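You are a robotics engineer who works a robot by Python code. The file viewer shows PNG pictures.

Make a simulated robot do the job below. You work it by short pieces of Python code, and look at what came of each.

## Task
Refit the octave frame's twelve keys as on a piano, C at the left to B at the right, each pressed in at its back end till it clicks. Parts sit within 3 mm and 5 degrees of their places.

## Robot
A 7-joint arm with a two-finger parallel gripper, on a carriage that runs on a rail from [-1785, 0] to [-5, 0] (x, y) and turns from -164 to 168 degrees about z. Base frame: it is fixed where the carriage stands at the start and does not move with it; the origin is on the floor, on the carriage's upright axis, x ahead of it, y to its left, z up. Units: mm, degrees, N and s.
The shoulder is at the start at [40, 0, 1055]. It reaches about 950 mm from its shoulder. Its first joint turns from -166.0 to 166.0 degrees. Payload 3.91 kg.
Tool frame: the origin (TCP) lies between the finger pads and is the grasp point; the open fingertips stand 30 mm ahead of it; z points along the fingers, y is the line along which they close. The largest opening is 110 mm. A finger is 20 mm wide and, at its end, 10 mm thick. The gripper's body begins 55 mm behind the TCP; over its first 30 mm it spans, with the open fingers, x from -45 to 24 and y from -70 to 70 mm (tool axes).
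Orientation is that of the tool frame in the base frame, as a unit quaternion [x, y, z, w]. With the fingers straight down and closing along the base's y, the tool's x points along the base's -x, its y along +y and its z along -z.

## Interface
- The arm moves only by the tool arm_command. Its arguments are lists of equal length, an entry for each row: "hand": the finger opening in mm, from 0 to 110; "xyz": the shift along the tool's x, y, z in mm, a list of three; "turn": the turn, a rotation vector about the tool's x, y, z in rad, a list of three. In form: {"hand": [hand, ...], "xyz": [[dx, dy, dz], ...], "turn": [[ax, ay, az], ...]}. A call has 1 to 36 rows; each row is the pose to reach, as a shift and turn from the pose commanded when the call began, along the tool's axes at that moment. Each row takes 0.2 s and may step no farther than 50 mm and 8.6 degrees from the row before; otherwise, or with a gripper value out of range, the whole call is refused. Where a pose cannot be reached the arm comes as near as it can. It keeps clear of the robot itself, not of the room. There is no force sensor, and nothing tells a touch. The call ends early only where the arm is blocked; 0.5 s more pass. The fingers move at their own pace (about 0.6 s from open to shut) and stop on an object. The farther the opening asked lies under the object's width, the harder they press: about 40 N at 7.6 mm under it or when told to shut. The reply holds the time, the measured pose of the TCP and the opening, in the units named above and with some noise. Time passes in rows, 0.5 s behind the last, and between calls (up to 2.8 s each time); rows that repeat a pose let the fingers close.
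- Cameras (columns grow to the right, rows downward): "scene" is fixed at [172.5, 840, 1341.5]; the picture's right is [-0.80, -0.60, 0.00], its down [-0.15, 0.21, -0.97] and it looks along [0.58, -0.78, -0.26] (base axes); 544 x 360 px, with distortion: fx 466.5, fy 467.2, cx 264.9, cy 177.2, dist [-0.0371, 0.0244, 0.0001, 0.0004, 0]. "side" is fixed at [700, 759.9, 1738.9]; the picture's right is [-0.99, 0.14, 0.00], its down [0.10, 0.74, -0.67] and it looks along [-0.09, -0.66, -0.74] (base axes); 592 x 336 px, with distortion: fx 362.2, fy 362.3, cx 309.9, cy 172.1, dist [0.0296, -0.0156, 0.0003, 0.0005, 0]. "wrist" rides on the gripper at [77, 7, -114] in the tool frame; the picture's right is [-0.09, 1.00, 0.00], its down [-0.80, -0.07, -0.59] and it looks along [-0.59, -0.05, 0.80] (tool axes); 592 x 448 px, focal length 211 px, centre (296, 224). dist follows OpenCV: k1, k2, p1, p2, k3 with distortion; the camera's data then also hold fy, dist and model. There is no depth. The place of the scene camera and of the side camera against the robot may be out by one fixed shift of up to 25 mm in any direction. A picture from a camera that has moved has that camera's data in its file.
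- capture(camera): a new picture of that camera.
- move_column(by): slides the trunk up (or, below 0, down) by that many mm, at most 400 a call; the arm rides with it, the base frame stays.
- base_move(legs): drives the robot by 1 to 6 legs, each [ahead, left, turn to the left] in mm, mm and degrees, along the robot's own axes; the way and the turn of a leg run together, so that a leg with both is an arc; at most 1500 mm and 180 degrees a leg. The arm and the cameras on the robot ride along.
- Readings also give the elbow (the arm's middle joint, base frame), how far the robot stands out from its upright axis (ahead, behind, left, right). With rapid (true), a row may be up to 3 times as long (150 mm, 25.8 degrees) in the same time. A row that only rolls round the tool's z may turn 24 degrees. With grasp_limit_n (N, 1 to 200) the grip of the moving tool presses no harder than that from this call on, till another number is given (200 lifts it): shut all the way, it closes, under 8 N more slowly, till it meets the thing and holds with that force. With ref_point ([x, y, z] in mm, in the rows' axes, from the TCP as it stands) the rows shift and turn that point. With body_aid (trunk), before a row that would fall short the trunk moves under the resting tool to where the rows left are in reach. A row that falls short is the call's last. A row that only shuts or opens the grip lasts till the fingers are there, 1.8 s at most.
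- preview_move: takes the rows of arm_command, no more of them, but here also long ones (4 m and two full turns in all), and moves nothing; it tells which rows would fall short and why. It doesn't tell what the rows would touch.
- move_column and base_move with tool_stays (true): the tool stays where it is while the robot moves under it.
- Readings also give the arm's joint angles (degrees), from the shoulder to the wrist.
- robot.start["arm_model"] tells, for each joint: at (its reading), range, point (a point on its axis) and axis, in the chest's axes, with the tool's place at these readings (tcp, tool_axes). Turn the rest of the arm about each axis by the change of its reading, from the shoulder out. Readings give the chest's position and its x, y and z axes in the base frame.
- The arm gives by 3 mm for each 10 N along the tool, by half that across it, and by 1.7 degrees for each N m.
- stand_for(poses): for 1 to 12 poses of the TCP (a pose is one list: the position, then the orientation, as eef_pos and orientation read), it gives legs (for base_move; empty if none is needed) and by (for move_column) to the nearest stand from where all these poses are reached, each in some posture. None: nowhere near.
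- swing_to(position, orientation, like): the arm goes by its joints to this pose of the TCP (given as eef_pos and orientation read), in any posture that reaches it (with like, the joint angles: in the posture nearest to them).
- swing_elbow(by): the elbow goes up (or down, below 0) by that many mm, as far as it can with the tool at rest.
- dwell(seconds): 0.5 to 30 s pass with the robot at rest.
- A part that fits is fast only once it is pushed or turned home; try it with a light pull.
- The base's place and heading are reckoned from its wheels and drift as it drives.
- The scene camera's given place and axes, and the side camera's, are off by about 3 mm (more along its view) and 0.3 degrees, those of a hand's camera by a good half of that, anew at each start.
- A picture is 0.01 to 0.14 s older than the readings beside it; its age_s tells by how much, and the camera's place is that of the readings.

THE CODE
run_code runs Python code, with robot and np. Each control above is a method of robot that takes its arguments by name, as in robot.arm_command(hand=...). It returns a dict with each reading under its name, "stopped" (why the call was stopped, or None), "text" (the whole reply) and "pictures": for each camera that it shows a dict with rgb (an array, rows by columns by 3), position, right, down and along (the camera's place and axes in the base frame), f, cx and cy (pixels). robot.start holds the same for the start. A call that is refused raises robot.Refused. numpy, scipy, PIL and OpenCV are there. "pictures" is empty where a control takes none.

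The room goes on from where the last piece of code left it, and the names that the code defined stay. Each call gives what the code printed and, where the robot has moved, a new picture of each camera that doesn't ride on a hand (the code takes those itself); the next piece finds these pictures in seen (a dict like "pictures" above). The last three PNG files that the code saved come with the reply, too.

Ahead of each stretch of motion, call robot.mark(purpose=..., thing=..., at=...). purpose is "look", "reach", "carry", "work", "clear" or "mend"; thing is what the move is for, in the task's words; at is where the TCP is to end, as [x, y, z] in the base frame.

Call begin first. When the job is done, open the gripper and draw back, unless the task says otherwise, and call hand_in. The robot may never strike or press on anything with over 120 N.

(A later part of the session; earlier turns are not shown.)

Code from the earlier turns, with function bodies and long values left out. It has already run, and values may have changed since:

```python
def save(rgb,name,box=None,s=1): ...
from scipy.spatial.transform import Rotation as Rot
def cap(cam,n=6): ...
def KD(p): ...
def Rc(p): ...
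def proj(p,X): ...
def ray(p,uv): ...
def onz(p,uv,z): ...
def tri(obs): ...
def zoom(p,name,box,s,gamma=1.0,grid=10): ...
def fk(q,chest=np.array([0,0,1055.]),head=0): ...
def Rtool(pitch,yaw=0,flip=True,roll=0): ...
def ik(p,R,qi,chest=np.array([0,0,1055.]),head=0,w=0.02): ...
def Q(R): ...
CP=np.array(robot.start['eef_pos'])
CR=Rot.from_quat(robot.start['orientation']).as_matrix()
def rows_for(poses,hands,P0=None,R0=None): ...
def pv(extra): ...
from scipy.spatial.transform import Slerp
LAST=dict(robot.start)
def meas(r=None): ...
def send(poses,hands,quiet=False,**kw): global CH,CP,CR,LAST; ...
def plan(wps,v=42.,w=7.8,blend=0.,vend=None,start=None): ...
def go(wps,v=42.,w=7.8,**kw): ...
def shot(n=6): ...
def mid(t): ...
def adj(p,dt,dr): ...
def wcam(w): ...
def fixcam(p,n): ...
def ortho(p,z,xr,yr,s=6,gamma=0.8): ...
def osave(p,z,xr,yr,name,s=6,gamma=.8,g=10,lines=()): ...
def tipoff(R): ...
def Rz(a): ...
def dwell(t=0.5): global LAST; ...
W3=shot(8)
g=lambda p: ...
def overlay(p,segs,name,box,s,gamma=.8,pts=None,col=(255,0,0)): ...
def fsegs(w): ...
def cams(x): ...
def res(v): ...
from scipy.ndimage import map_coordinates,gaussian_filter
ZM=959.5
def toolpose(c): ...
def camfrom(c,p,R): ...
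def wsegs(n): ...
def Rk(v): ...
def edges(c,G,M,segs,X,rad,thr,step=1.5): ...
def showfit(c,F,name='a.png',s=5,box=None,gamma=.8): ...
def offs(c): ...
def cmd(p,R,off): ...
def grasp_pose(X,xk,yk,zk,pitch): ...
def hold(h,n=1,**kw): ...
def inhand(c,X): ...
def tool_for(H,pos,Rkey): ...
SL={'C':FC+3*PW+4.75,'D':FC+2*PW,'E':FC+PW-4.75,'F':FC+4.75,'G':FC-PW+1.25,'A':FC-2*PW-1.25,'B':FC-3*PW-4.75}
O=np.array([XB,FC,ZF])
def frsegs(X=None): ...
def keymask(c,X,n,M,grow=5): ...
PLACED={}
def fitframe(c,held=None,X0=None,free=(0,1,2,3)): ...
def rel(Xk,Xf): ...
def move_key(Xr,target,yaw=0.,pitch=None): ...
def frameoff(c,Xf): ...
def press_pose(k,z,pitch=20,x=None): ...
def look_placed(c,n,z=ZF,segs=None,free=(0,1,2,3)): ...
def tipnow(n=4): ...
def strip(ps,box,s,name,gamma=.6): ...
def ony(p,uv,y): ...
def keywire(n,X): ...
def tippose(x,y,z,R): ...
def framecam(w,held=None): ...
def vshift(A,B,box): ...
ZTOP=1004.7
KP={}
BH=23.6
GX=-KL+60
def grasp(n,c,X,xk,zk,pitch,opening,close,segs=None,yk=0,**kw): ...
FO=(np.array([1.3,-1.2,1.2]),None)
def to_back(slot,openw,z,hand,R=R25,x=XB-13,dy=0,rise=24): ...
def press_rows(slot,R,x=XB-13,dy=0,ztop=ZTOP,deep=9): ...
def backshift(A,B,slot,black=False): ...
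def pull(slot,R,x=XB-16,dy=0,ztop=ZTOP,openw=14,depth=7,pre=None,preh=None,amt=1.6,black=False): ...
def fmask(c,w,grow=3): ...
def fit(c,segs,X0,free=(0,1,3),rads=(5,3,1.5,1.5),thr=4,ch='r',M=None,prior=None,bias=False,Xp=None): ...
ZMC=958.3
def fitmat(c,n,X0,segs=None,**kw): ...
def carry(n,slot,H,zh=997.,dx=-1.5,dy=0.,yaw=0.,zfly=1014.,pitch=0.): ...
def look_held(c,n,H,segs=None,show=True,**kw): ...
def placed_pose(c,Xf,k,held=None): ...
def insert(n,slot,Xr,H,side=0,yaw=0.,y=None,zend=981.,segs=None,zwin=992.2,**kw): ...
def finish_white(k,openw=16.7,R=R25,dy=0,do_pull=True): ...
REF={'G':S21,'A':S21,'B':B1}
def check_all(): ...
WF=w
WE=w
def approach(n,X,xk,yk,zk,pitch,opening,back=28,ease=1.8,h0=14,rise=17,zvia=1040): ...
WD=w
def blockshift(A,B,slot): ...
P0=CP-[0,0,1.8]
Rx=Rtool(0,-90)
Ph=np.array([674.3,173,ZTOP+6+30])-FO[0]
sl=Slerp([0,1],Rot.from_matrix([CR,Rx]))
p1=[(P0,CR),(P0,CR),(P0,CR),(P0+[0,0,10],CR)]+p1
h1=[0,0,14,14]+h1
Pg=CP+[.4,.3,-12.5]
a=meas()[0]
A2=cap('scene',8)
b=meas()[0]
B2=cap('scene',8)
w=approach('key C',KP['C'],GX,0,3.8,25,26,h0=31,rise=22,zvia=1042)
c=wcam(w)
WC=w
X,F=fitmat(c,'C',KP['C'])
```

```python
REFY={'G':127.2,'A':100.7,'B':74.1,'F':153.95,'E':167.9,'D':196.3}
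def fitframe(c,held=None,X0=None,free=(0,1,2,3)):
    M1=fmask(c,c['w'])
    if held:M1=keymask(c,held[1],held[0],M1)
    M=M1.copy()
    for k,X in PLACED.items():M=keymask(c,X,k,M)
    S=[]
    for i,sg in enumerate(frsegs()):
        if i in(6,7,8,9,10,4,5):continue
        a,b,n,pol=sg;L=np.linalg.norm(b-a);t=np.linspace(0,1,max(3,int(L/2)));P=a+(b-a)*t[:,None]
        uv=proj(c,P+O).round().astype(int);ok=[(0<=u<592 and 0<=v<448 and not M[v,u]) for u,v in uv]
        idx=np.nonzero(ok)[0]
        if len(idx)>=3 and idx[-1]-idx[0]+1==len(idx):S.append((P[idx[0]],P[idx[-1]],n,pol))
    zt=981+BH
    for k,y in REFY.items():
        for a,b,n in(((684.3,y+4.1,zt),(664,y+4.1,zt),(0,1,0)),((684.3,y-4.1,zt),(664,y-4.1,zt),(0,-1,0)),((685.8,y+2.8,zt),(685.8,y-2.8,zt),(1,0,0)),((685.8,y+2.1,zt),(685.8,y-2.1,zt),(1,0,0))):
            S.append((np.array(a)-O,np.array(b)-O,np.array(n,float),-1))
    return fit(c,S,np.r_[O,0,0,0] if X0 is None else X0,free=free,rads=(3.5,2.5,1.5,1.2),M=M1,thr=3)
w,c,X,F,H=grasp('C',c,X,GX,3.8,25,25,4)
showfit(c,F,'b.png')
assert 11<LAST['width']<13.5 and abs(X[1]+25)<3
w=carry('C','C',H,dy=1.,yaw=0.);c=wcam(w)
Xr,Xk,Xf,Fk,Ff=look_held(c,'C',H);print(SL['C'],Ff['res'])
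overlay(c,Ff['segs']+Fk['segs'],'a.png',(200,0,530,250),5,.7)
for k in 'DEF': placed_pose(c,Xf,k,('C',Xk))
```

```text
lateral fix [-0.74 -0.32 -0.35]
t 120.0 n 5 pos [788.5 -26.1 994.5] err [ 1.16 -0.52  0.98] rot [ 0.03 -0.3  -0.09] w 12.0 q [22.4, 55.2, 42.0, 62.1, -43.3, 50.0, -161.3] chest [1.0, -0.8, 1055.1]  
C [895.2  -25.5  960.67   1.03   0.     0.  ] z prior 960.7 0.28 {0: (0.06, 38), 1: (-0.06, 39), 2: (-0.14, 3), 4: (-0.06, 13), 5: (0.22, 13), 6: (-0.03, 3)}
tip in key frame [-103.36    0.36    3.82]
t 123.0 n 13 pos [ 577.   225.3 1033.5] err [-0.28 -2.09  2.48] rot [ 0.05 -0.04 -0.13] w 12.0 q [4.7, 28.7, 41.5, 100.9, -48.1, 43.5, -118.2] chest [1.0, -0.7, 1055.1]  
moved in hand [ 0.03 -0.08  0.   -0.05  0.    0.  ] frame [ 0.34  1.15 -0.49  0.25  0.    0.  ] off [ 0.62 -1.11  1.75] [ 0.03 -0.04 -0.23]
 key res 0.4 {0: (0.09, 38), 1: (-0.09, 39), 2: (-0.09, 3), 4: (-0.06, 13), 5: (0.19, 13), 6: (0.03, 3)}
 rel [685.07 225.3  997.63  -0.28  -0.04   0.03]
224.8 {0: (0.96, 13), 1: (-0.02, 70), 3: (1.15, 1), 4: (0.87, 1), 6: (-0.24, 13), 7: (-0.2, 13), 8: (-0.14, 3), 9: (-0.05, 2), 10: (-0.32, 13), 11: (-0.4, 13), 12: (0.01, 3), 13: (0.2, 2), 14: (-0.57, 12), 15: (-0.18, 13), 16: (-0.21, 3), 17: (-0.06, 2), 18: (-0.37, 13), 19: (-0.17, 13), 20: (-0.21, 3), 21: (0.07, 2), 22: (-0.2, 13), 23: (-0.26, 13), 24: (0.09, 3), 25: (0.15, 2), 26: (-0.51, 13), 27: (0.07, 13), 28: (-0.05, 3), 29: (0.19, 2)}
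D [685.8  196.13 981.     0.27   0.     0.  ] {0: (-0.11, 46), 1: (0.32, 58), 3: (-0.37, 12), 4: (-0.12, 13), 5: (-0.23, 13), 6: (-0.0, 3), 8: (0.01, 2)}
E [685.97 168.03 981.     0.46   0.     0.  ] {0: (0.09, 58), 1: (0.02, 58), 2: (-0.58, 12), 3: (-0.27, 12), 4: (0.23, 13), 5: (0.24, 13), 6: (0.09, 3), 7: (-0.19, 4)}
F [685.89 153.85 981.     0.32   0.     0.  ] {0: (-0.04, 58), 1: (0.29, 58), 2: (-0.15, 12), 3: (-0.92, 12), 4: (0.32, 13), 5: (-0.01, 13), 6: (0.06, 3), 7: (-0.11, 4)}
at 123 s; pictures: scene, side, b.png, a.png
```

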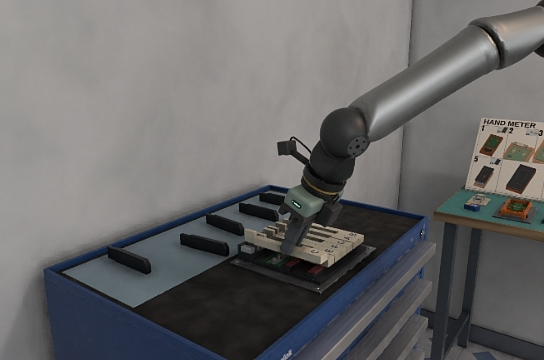

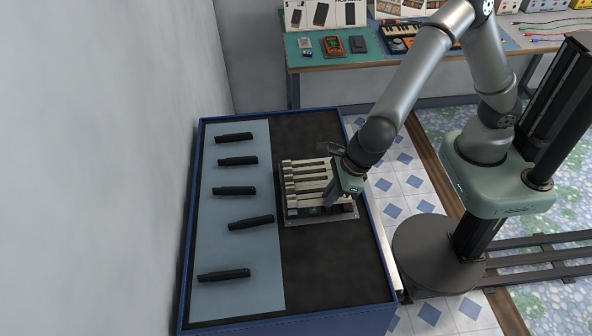

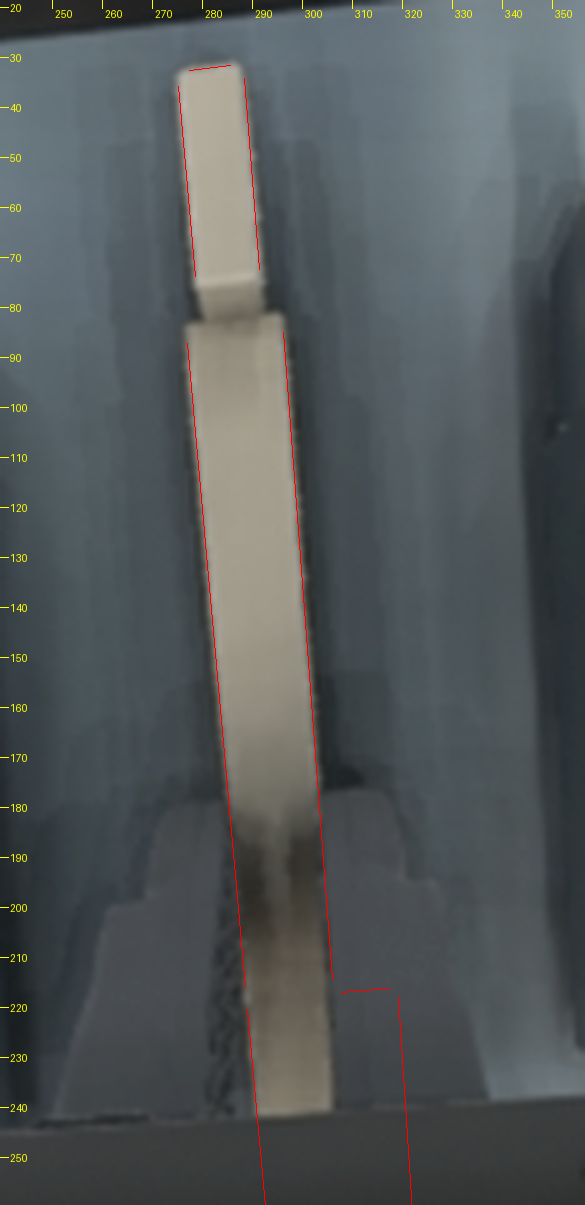

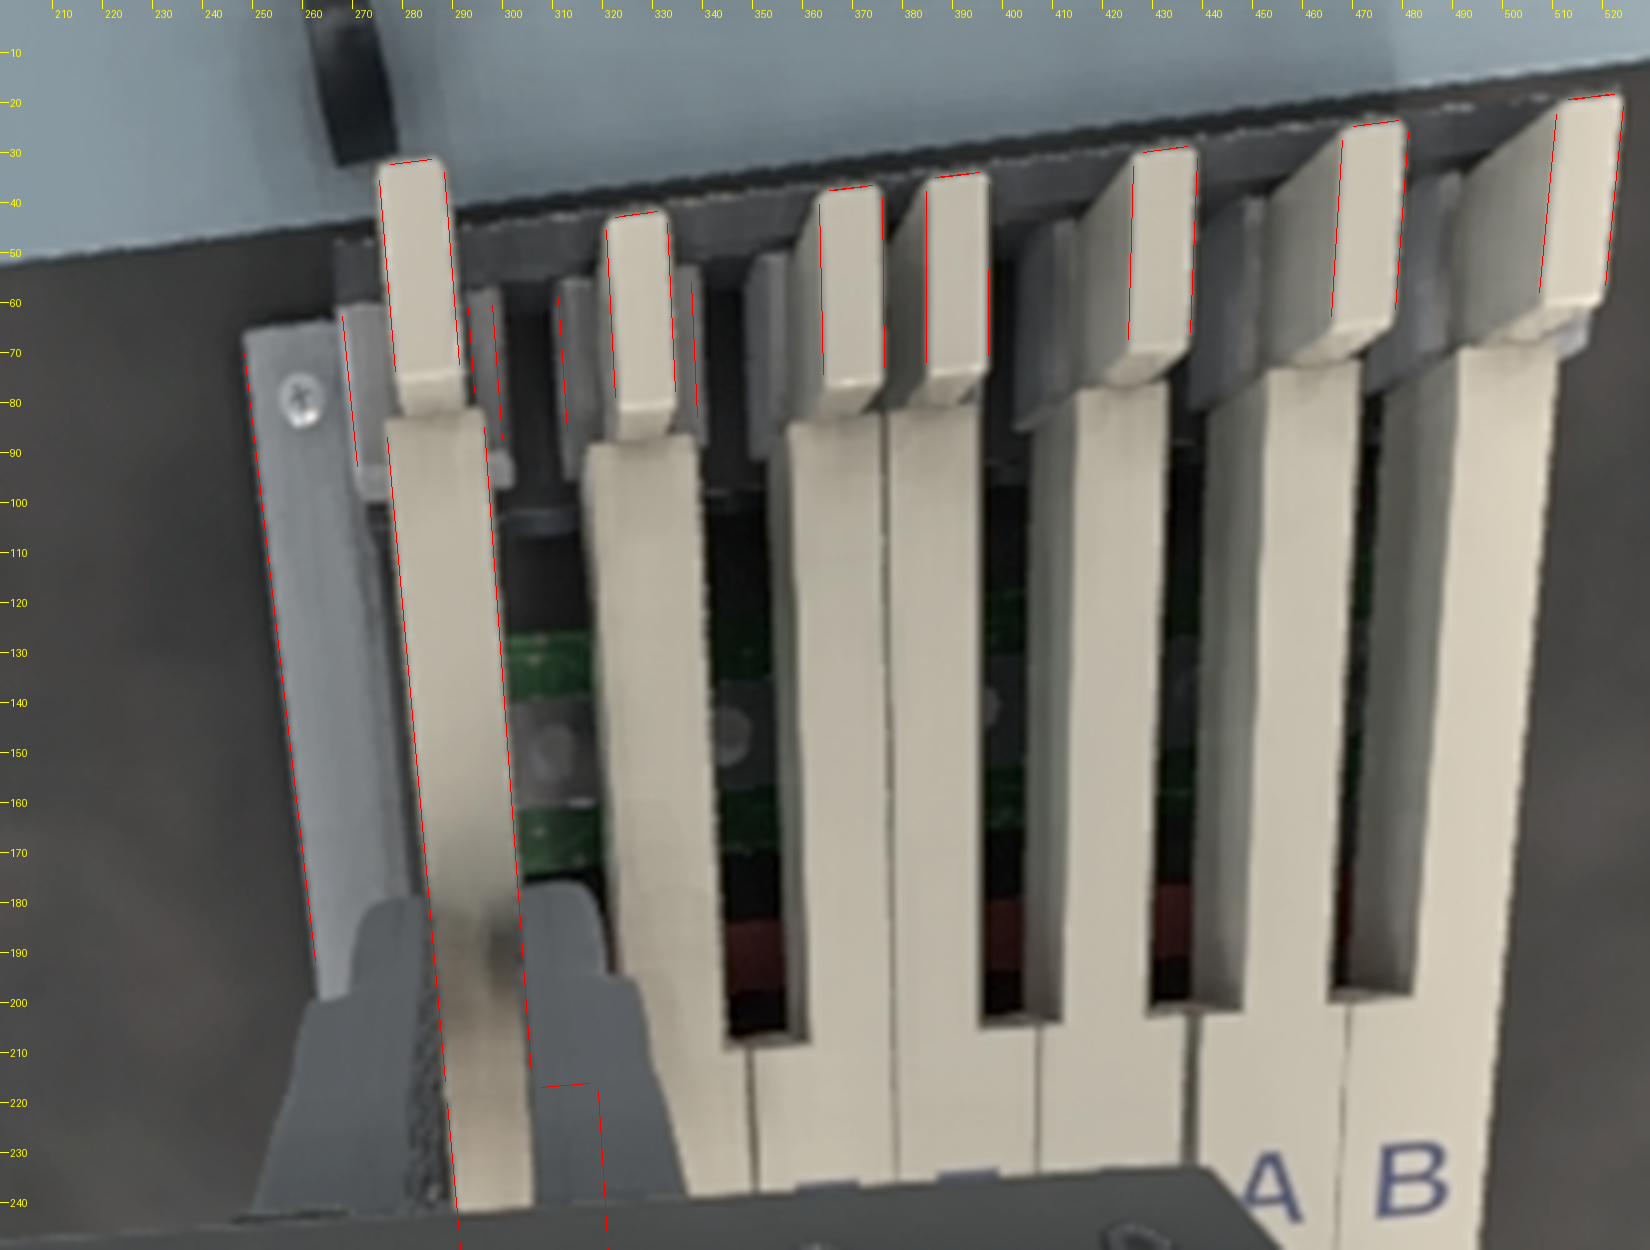

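```python
SL['C']=224.7
w,c,Xr,Xk,Xf,Fk,Ff=insert('C','C',Xr,H,side=1,yaw=0.05,y=224.8)
overlay(c,Fk['segs'],'a.png',(200,0,530,250),5,.7)
for k in 'DE': placed_pose(c,Xf,k,('C',Xk))
```

```text
fix [ 0.13  0.34 -1.5 ]
t 124.6 n 5 pos [ 577.2  225.9 1018.1] err [-1.1  -0.37  3.71] rot [-0.    0.07 -0.24] w 12.0 q [4.0, 29.8, 40.2, 101.8, -49.8, 41.8, -116.6] chest [-0.4, -0.2, 1055.2]  
moved in hand [ 0.16 -0.21  0.   -0.16  0.    0.  ] frame [-0.07 -0.97 -0.29  0.25  0.    0.  ] off [-0.39 -1.21  2.48] [ 0.01 -0.05 -0.43]
 key res 0.35 {0: (0.14, 39), 1: (-0.01, 39), 2: (-0.1, 3), 4: (-0.17, 13), 5: (0.11, 13), 6: (0.05, 3)}
 rel [685.21 224.18 981.75  -0.26  -0.05   0.01]
D [685.77 196.15 981.     0.34   0.     0.  ] {0: (-0.11, 43), 1: (0.3, 58), 3: (-0.44, 9), 4: (0.12, 11), 5: (-0.26, 13), 6: (0.1, 3), 8: (-0.48, 2)}
E [685.9  168.01 981.     0.46   0.     0.  ] {0: (0.1, 58), 1: (0.02, 58), 2: (-0.47, 9), 3: (-0.14, 9), 4: (0.15, 12), 5: (0.23, 13), 6: (0.2, 3), 7: (-0.3, 4)}
at 125 s; pictures: scene, side, a.png
```

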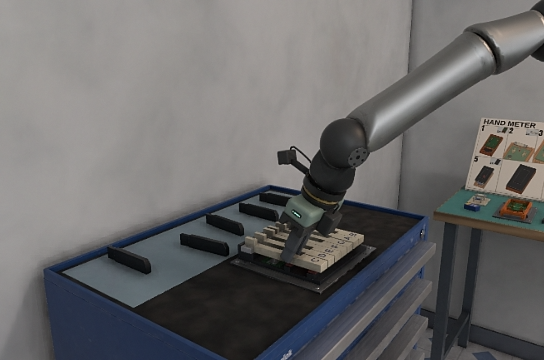

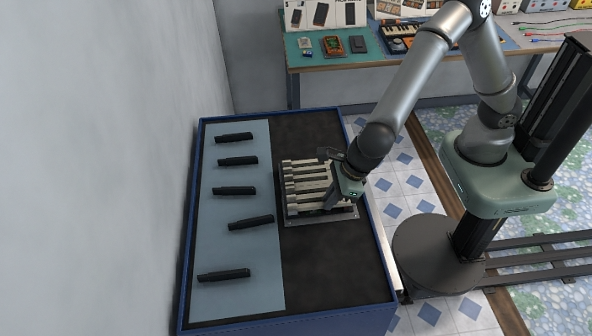

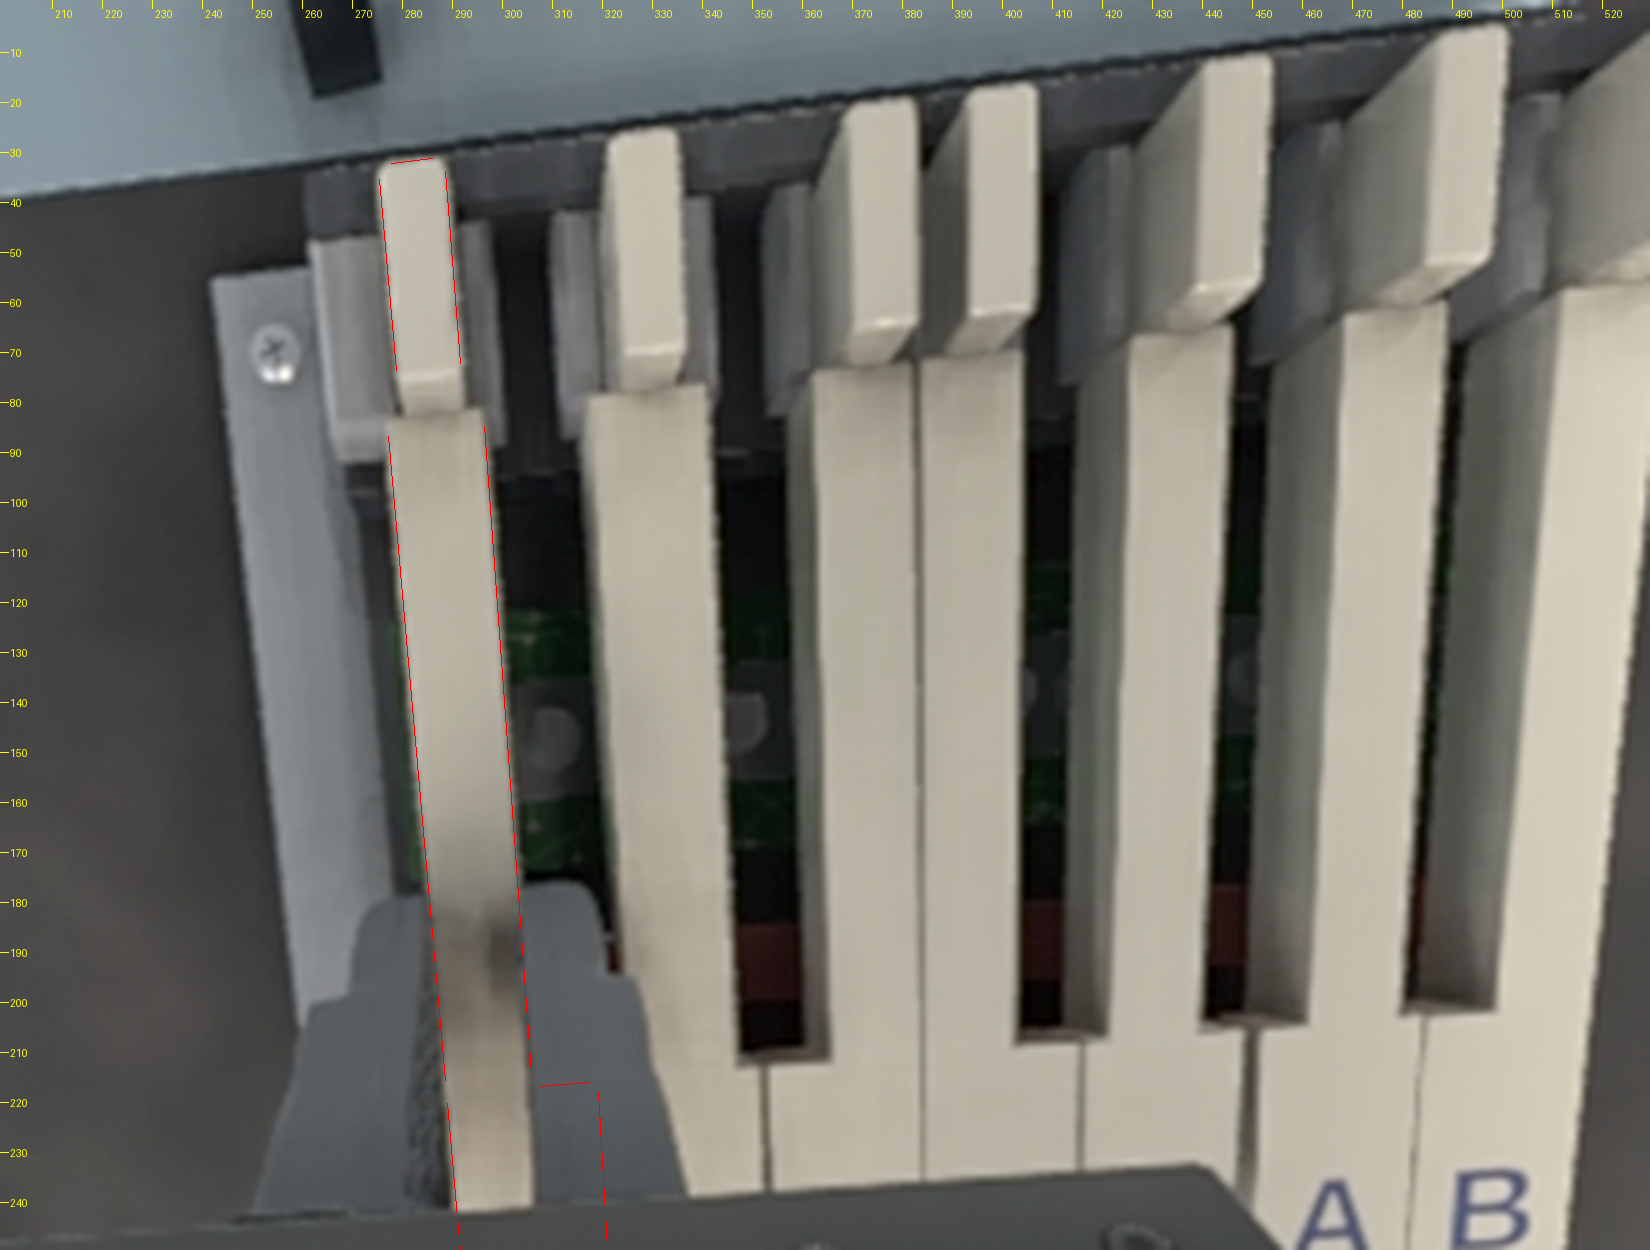

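```python
SL['C']=224.3
A1,B1=finish_white('C');REF['C']=B1
A2,B2=pull('C',CR)
REFY['C']=224.2
c=wcam(WC);osave(c,984.3,(740,890),(-100,50),'a.png',7,.55,g=5)
c=wcam(WD);osave(c,984.3,(745,890),(110,270),'b.png',7,.55,g=5)
c=wcam(WE);osave(c,984.3,(715,890),(220,400),'c.png',6,.55,g=5)
```

```text
t 127.4 n 12 pos [ 668.8  224.5 1039.9] err [ 0.12 -1.    0.98] rot [-0.11 -0.07 -0.02] w 0.0 q [2.6, 40.1, 40.2, 81.1, -47.6, 50.9, -128.4] chest [0.1, -0.2, 1055.0]  
drop px -0.06
t 129.3 n 4 pos [ 666.2  226.  1029.2] err [0.52 0.5  1.28] rot [-0.11 -0.07 -0.02] w 7.0 q [2.5, 40.3, 39.6, 82.5, -48.3, 49.4, -127.3] chest [0.1, -0.1, 1055.2]  
PULL C hand rose 0.0 of 1.6 key shift px 0.0 w 6.4
at 130 s; pictures: scene, side, a.png, b.png, c.png
```

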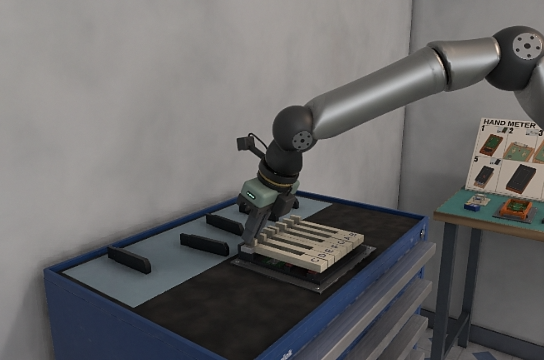

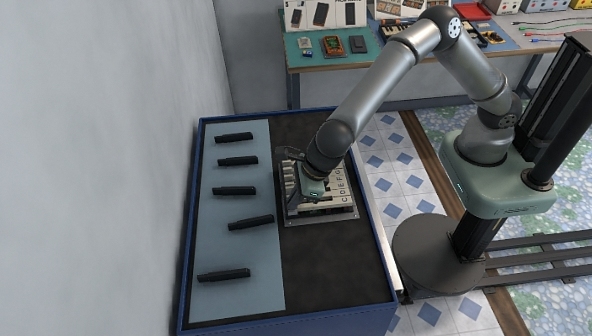

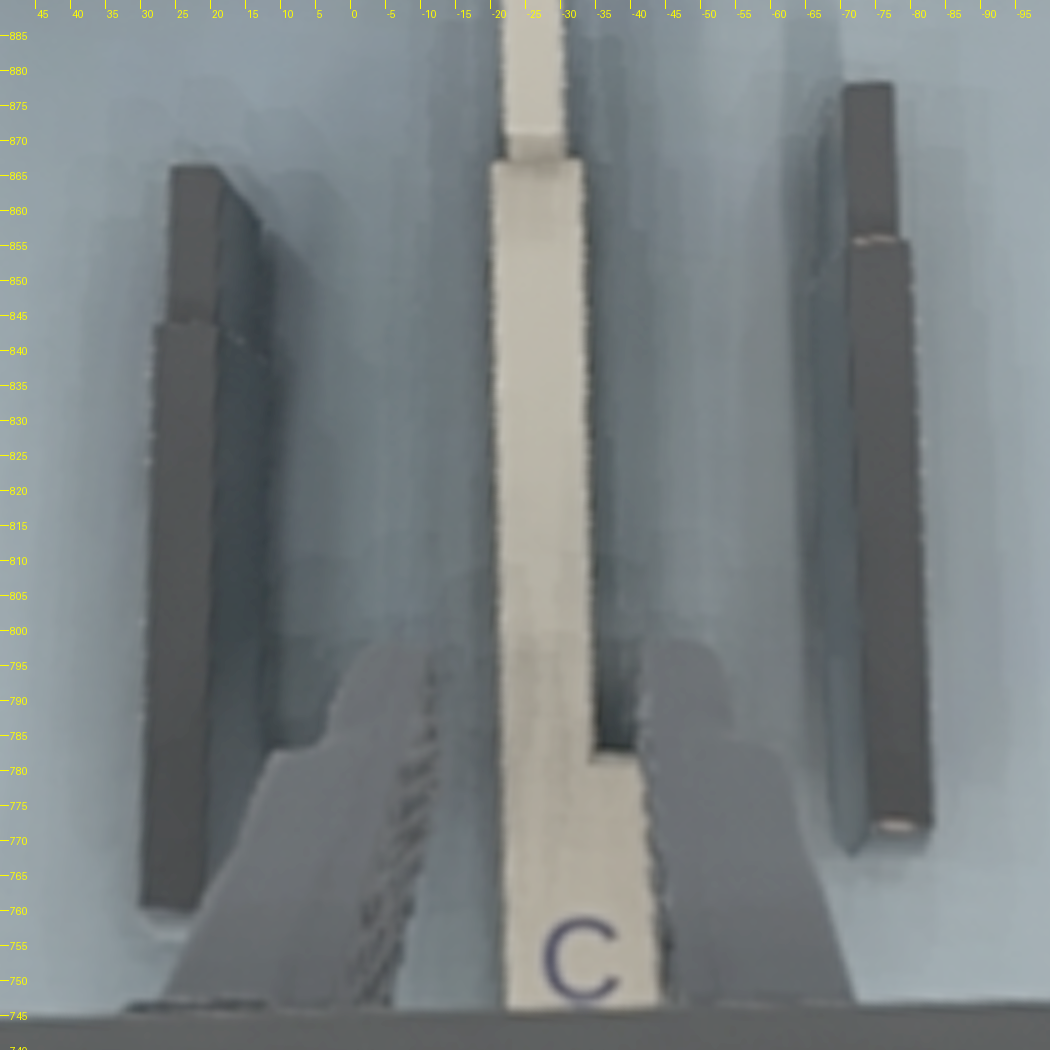

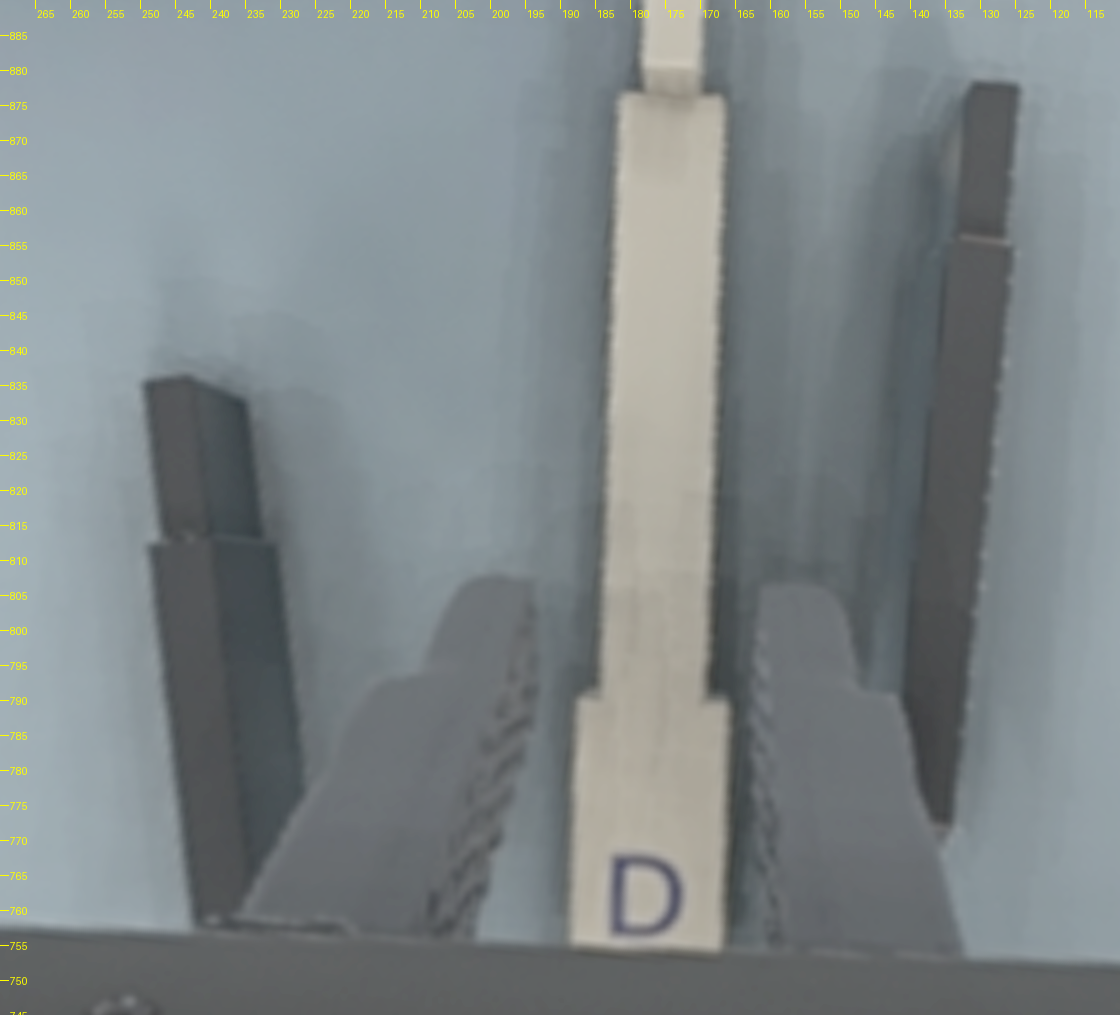

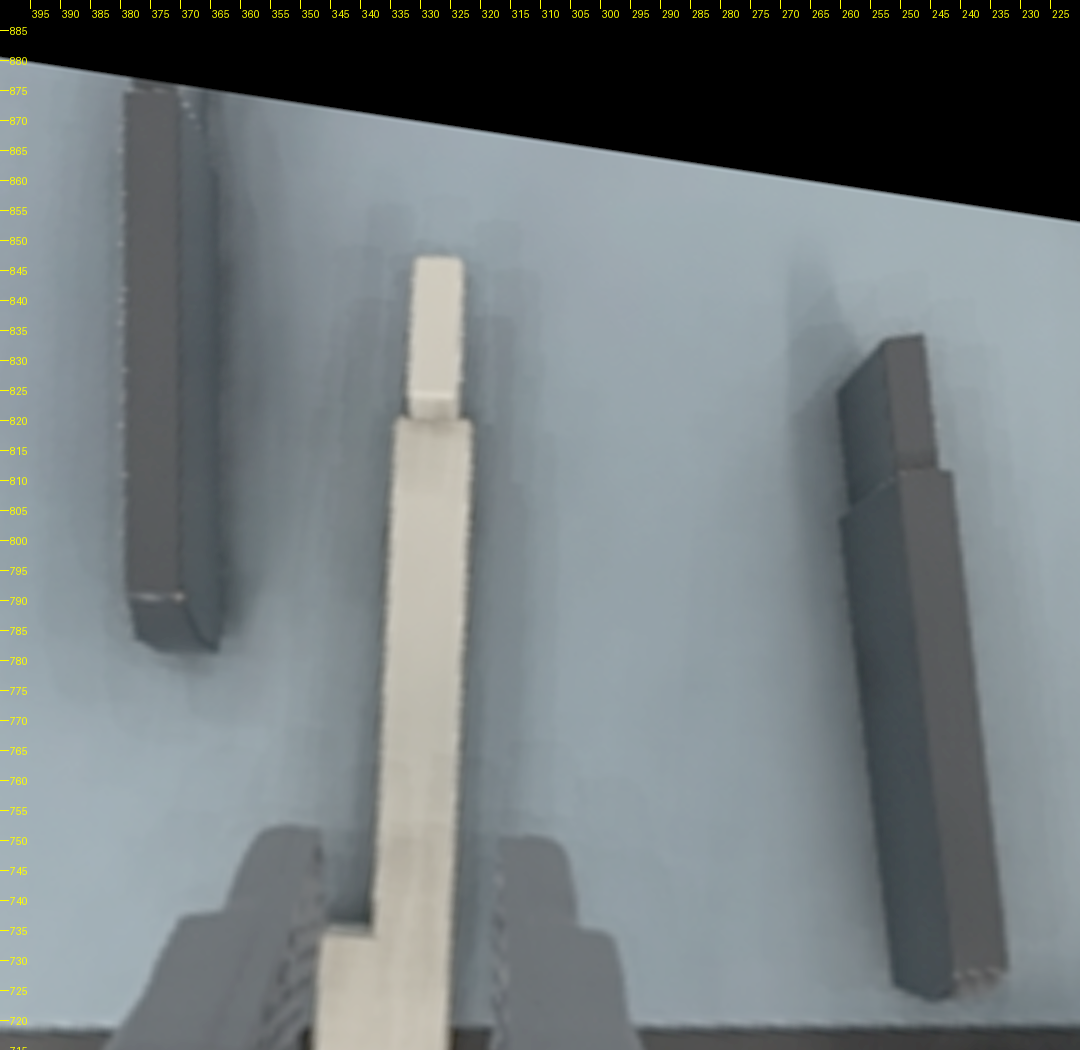

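```python
KT=25.;KTW=9.6;KBW=11.
def bsegs(X,c):
    R=Rk(X[3:6]);cam=R.T@(c['position']-X[:3]);S=[]
    for sg in(1,-1):
        for (x0,x1,wt,wb,zt) in((-26,-104,KTW,KBW,KT),(-1.5,-21,7.9,7.9,BH)):
            at=sg*(sg*wt/2-cam[1])/(cam[2]-zt);ab=sg*(sg*wb/2-cam[1])/(cam[2])
            y,z=(sg*wt/2,zt) if at>=ab else (sg*wb/2,0)
            S.append((np.array([x0,y,z],float),np.array([x1,y,z],float),np.array([0,sg,0.]),1))
    if cam[0]<0:
        for k in(0,.4):S.append((np.array([0,2.6-k,BH]),np.array([0,-2.6+k,BH]),np.array([1.,0,0]),1))
    return S
KP.update({'K1':[898,375.2,ZM,.3,0,0],'K2':[835,247.6,ZM,6.2,0,0],'K3':[878.2,128.3,ZM,-5.6,0,0],'K4':[866.5,22.2,ZM,-1.5,0,0],'K5':[878.3,-74,ZM,2,0,0]})
for n,w_ in(('K1',W3),('K2',WE),('K2',WD),('K3',WD),('K4',WC),('K5',WC),('K5',WF)):
    X,F=fit(wcam(w_),bsegs,KP[n],prior=[8,8,5],bias=True,ch='m',rads=(3,2,1.5));print(n,X,F['bias'],F['res'])
for k in KP:KP[k]=np.array(KP[k],float)
SL.update({'C#':210.9,'D#':181.4,'F#':140.6,'G#':113.9,'A#':87.4})
BYAW={'C#':0.,'D#':.3,'F#':.2,'G#':.4,'A#':.6}
w=approach('black key for C sharp',KP['K1'],-92,0,16.5,42,24,back=26,zvia=1045)
if w:
    c=wcam(w);X,F=fitmat(c,'K1',KP['K1'],bsegs,ch='m');print(offs(c)[0],np.degrees(Rot.from_matrix(offs(c)[1]).as_rotvec()));showfit(c,F,box=(220,20,370,250),gamma=.6)
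    Sx=check_all()
```

```text
K1 [897.91 374.35 959.5    0.28   0.     0.  ] -0.79 {1: (-0.01, 1), 2: (0.06, 52), 3: (-0.12, 9), 4: (-0.0, 1)}
K2 [834.99 248.81 959.5    6.62   0.     0.  ] -0.44 {0: (0.23, 52), 1: (-0.66, 13), 2: (0.23, 52), 3: (-0.52, 13), 4: (-0.02, 3), 5: (-0.0, 2)}
K2 [836.76 247.12 959.5    6.55   0.     0.  ] -0.47 {0: (0.21, 33), 1: (-0.25, 13), 2: (0.32, 21), 3: (-0.39, 13), 4: (0.05, 3), 5: (-0.02, 2)}
K3 [877.39 129.05 959.5   -5.98   0.     0.  ] 1.52 {0: (0.06, 1), 1: (-0.02, 2), 2: (0.02, 12), 3: (0.0, 10), 4: (-0.86, 1), 5: (0.71, 1)}
K4 [866.15  21.6  959.5   -1.46   0.     0.  ] 1.17 {0: (0.14, 49), 1: (-0.25, 13), 2: (0.46, 20), 3: (-0.44, 10), 4: (0.09, 3), 5: (-0.03, 2)}
K5 [878.39 -74.51 959.5    2.1    0.     0.  ] -0.06 {0: (-0.01, 4), 4: (-0.33, 1), 5: (0.34, 1)}
K5 [878.34 -75.63 959.5    2.27   0.     0.  ] 1.21 {0: (0.04, 36), 1: (-0.04, 13), 2: (-0.03, 1), 3: (0.02, 10), 4: (0.1, 3), 5: (-0.04, 2)}
t 132.5 n 11 pos [ 777.8  374.7 1025.3] err [ 1.84 -1.46  2.49] rot [ 0.24 -0.2   0.04] w 23.2 q [-21.6, 62.2, 30.1, 42.1, -61.1, 51.6, -123.7] chest [-0.4, 0.2, 1056.3]  
K1 [897.04 372.71 961.58  -0.29   0.     0.  ] z prior 961.6 -0.64 {0: (-0.08, 52), 1: (-0.02, 13), 2: (-0.15, 52), 3: (0.85, 13), 4: (0.0, 1)}
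[ 1.83 -3.68  3.29] [ 0.25 -0.16 -0.14]
vs pressed {'G': -0.1, 'A': -0.03, 'B': -0.03, 'F': 0.02, 'D': -0.04, 'E': 0.0, 'C': 0.02}
at 132 s; pictures: scene, side, a.png
```

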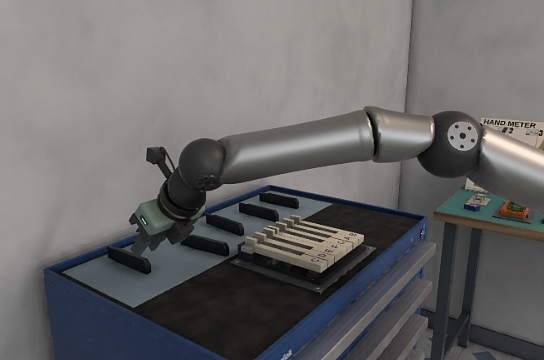

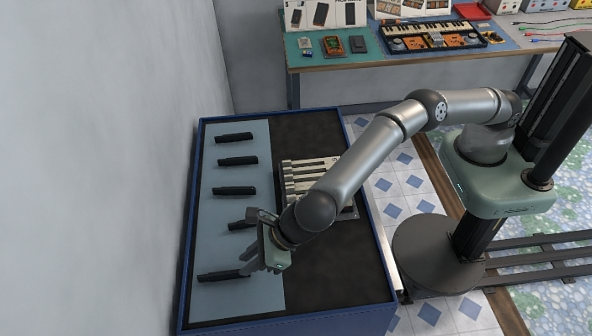

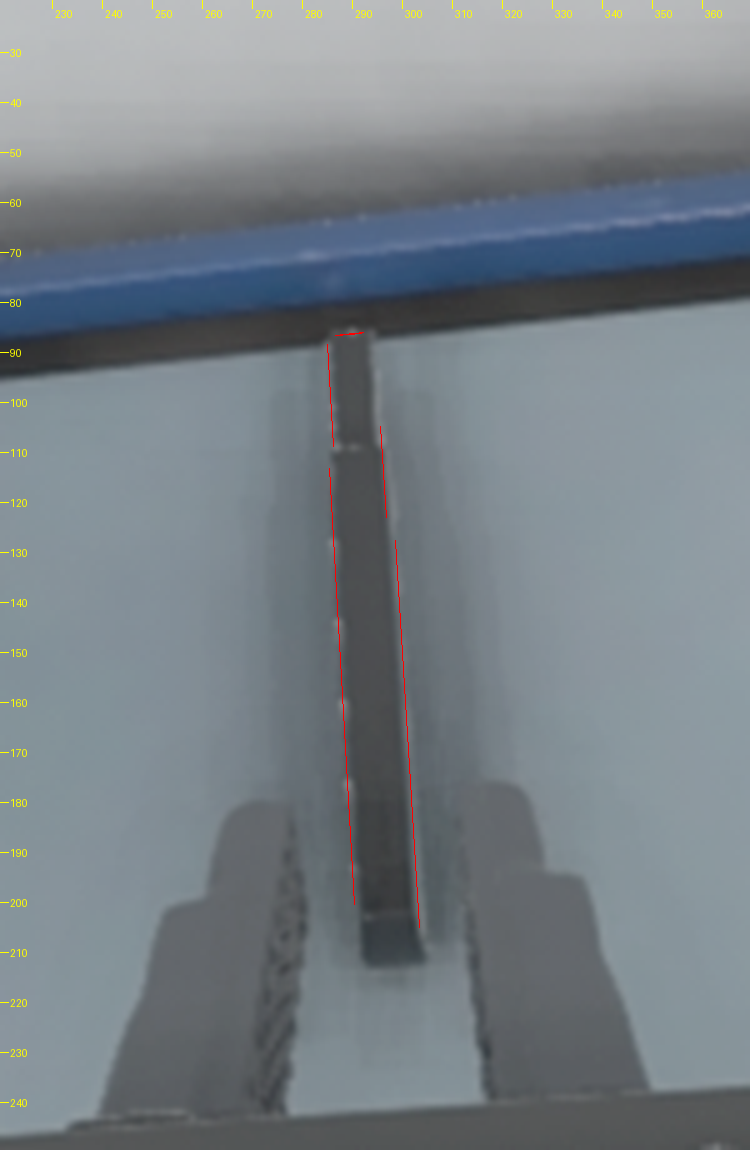

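```python
def bsegs(X=None,c=None):
    S=[]
    for sg in(1,-1):
        for (x0,x1,wt,zt) in((-26,-104,KTW,KT),(-3,-21,7.9,BH)):
            S.append((np.array([x0,sg*wt/2,zt],float),np.array([x1,sg*wt/2,zt],float),np.array([0,sg,0.]),1))
    for k in(0,.4):S.append((np.array([0,2.6-k,BH]),np.array([0,-2.6+k,BH]),np.array([1.,0,0]),1))
    return S
def bprofile(c,X):
    R=Rk(X[3:6]);xs=np.arange(8,-120,-.25);G=c['rgb'].astype(float).mean(2)
    pr=np.mean([map_coordinates(G,proj(c,np.c_[xs,np.full(len(xs),y),np.where(xs>-21,BH,KT)]@R.T+X[:3])[:,::-1].T,order=3) for y in np.linspace(-2.5,2.5,7)],0)
    a=(xs<-19)&(xs>-28);b=(xs<-102)&(xs>-112);e=(xs>-4)&(xs<4);gr=np.abs(np.gradient(pr))
    hp=pr-gaussian_filter(pr,8)
    print('back edge',xs[e][np.argmax(gr[e])],'body rear glint',xs[a][np.argmax(hp[a])],round(hp[a].max(),1),'front glint',xs[b][np.argmax(hp[b])],round(hp[b].max(),1))
X,F=fitmat(c,'K1',KP['K1'],bsegs(),ch='m');bprofile(c,X);showfit(c,F,'b.png',box=(220,60,370,250),gamma=.6)
for n,w_ in(('K4',WC),('K5',WC),('K3',WD)):
    X_=KP[n].copy();bprofile(wcam(w_),X_)
```

```text
K1 [896.63 372.67 961.6    0.09   0.     0.  ] z prior 961.6 -0.25 {0: (0.13, 52), 1: (-0.21, 12), 2: (0.13, 52), 3: (-0.23, 12), 4: (-0.0, 1)}
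back edge 1.5 body rear glint -22.0 5.7 front glint -105.75 4.0
back edge 0.5 body rear glint -23.25 2.8 front glint -110.0 16.2
back edge 0.75 body rear glint -22.5 18.1 front glint -106.25 20.2
back edge 0.75 body rear glint -22.5 12.7 front glint -106.75 4.3
at 132 s; pictures: b.png
```

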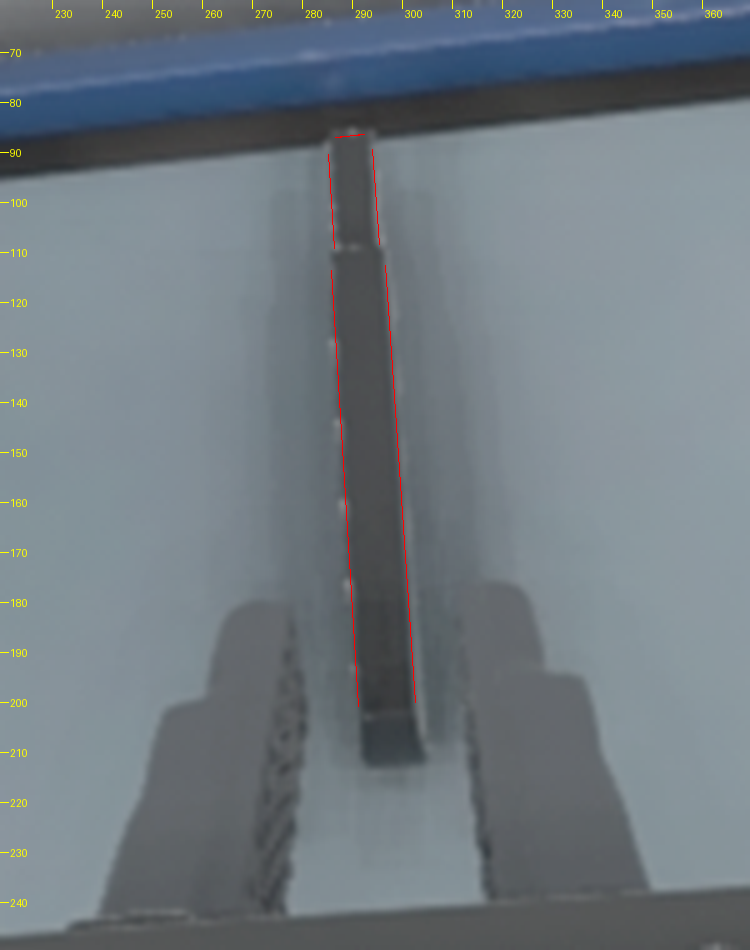

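```python
def bx(c,X):
    R=Rk(X[3:6]);xs=np.arange(8,-40,-.1);G=c['rgb'].astype(float).mean(2)
    pr=np.mean([map_coordinates(G,proj(c,np.c_[xs,np.full(len(xs),y),np.where(xs>-18,BH,KT)]@R.T+X[:3])[:,::-1].T,order=3) for y in np.linspace(-2.5,2.5,7)],0)
    a=(xs<-19.5)&(xs>-27);e=(xs>-3.5)&(xs<3.5);gr=-np.gradient(pr)*10;hp=pr-gaussian_filter(pr,20)
    be=xs[e][np.argmax(gr[e])];bs=gr[e].max();gl=xs[a][np.argmax(hp[a])]+23.3;gs=hp[a].max()
    print('  back edge',round(be,1),round(bs,1),'glint',round(gl,1),round(gs,1))
    return be,bs,gl,gs
def fitblack(c,n,X0):
    X0=np.array(X0,float);X0[2]=ZMC+offs(c)[0][2]
    X,F=fit(c,bsegs()[:4],X0,free=(1,3),prior=[8,5],bias=True,ch='m')
    be,bs,gl,gs=bx(c,X)
    d=(be+gl)/2 if (bs>12 and gs>2.5 and abs(be-gl)<1.2) else (be if bs>12 else gl)
    X[:3]+=Rk(X[3:6])@[d,0,0]
    X,F=fit(c,bsegs()[:4],X,free=(1,3),prior=[8,5],bias=True,ch='m',rads=(1.5,1.5));F['segs']+=[(Rk(X[3:6])@a+X[:3],Rk(X[3:6])@b+X[:3]) for a,b,_,_ in bsegs()[4:5]]
    print(n,X,F['bias'],F['res']);return X,F
def graspb(n,c,X,xk,pitch,opening=22,zk=16.5):
    off=offs(c);Pg,Rg=cmd(*grasp_pose(X,xk,0,zk,pitch),off)
    print('lateral fix',Pg-CP-Rg[:,2]*((Pg-CP)@Rg[:,2]))
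    robot.mark(purpose='reach',thing='black key for '+n,at=[float(v) for v in Pg])
    d=(Pg-CP)@Rg[:,2];p1,h1=plan([(Pg-Rg[:,2]*d*.62,Rg,opening),(Pg,Rg,opening)],v=13)
    send(p1+[(Pg,Rg)],h1+[2],grasp_limit_n=200)
    w=shot(8);c2=wcam(w);X0=X.copy();X0[:3]+=offs(c2)[0]-off[0]
    X2,F=fitblack(c2,n,X0);H=inhand(c2,X2);p,R=toolpose(c2)
    print('tip in key frame',Rk(X2[3:6]).T@(p+tipoff(R)-X2[:3]),'yaw in hand',np.degrees(np.arctan2((Rk(X2[3:6]).T@R)[0,1],-(Rk(X2[3:6]).T@R)[1,1])))
    return w,c2,X2,F,H
def look_black(c,n,H):
    p,R=toolpose(c);Xk=np.r_[p+R@H[0],Rot.from_matrix(R@H[1]).as_euler('ZYX',degrees=True)]
    Xf,Ff=fitframe(c,(n,Xk));fo=frameoff(c,Xf);Xr=rel(Xk,Xf)
    print('frame',Xf-np.r_[O,0,0,0],'off',fo[0],np.degrees(Rot.from_matrix(fo[1]).as_rotvec()),'\n rel',Xr,'slot',SL[n])
    sg=[(Rk(Xk[3:6])@a+Xk[:3],Rk(Xk[3:6])@b+Xk[:3]) for a,b,_,_ in bsegs()]
    overlay(c,Ff['segs']+sg,'a.png',(170,40,430,250),6,.6)
    return Xr,Xk,Xf
X,F=fitblack(c,'K1',X)
w,c,X,F,H=graspb('C sharp',c,X,-92,42)
showfit(c,F,'b.png',box=(220,50,370,250),gamma=.6)
```

```text
back edge 0.0 9.7 glint 1.2 6.5
K1 [897.83 372.68 961.59   0.09   0.     0.  ] -0.25 {0: (0.12, 52), 1: (-0.22, 12), 2: (0.13, 52), 3: (-0.26, 12)}
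lateral fix [-0.91  0.05 -0.82]
t 134.0 n 4 pos [ 793.   374.4 1007.1] err [ 1.65 -1.79  3.31] rot [-0.08 -0.25  0.01] w 9.8 q [-22.8, 66.8, 30.1, 35.2, -60.6, 52.5, -127.1] chest [-0.4, 0.3, 1056.3]  
  back edge 0.3 5.4 glint 0.4 1.1
C sharp [897.65 374.92 960.49   0.44   0.     0.  ] -0.2 {0: (0.21, 33), 1: (-0.26, 12), 2: (0.13, 33), 3: (-0.16, 12)}
tip in key frame [-92.4    0.36  16.5 ] yaw in hand -0.19327347439491302
at 134 s; pictures: scene, side, b.png
```

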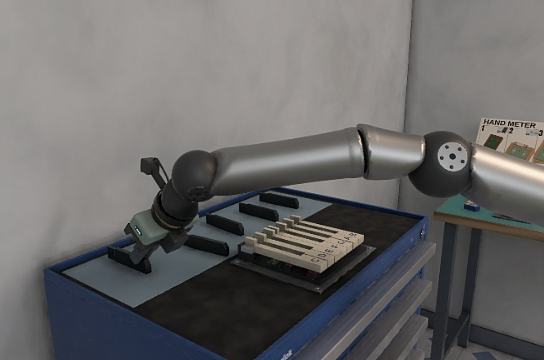

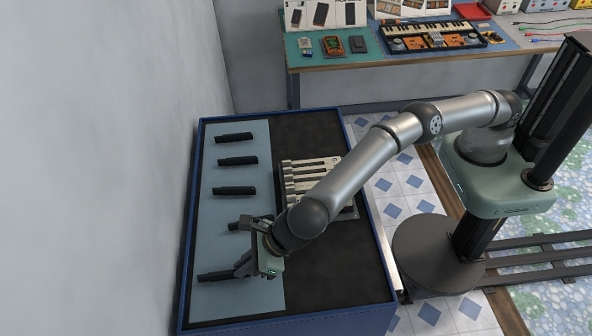

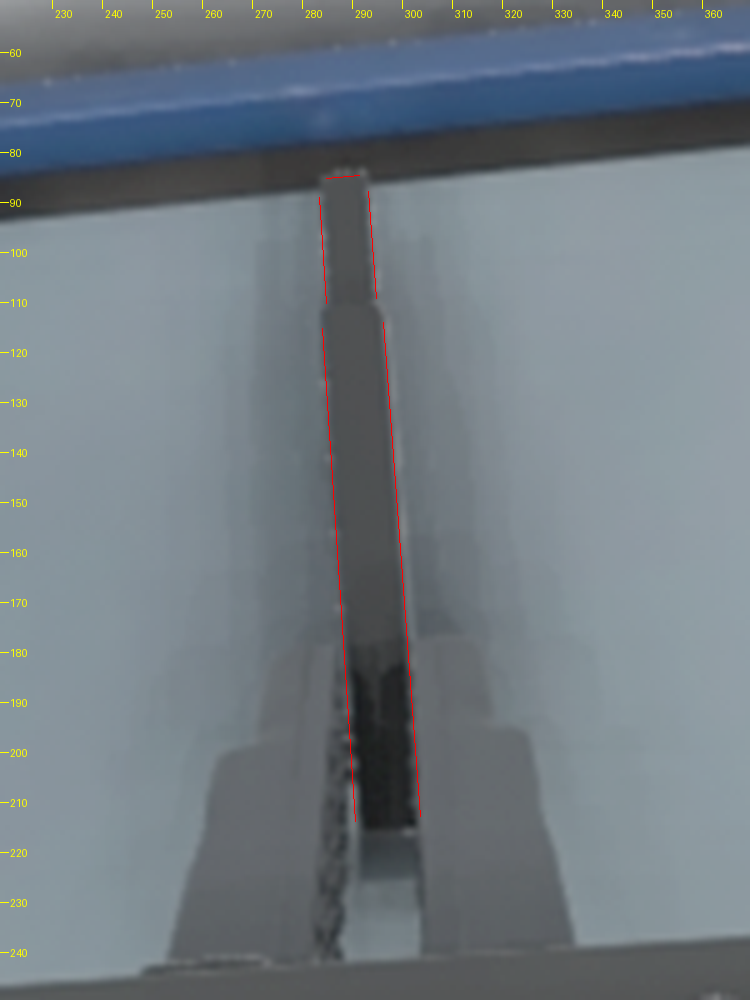

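```python
w=carry('C sharp','C#',H,dx=-1.2,yaw=.2,zh=998.);c=wcam(w)
Xr,Xk,Xf=look_black(c,'C#',H)
for k in 'CD': placed_pose(c,Xf,k,('C#',Xk))
Sx=cap('scene',8);overlay(fixcam(Sx,'S'),keywire('C#',Xr),'c.png',(230,205,355,285),12,.6)
```

```text
t 136.6 n 11 pos [ 579.6  209.8 1043.4] err [-0.06 -2.41  1.11] rot [ 0.01 -0.09  0.23] w 9.4 q [-6.0, 20.5, 25.8, 112.0, -72.3, 28.2, -92.7] chest [-0.3, 0.3, 1056.3]  
frame [-0.53  0.26 -0.85  0.09  0.    0.  ] off [ 1.16 -1.92  1.35] [ 0.01 -0.03  0.09] 
 rel [685.89 210.26 998.21   0.29  -0.03   0.01] slot 210.9
C [684.91 223.63 981.    -0.48   0.     0.  ] {0: (0.07, 27), 4: (-0.0, 13), 5: (0.1, 13), 6: (-0.02, 3)}
D [685.66 196.27 981.     0.55   0.     0.  ] {1: (0.09, 34), 4: (0.05, 13), 5: (-0.04, 13), 6: (0.04, 3)}
at 137 s; pictures: scene, side, a.png, c.png
```

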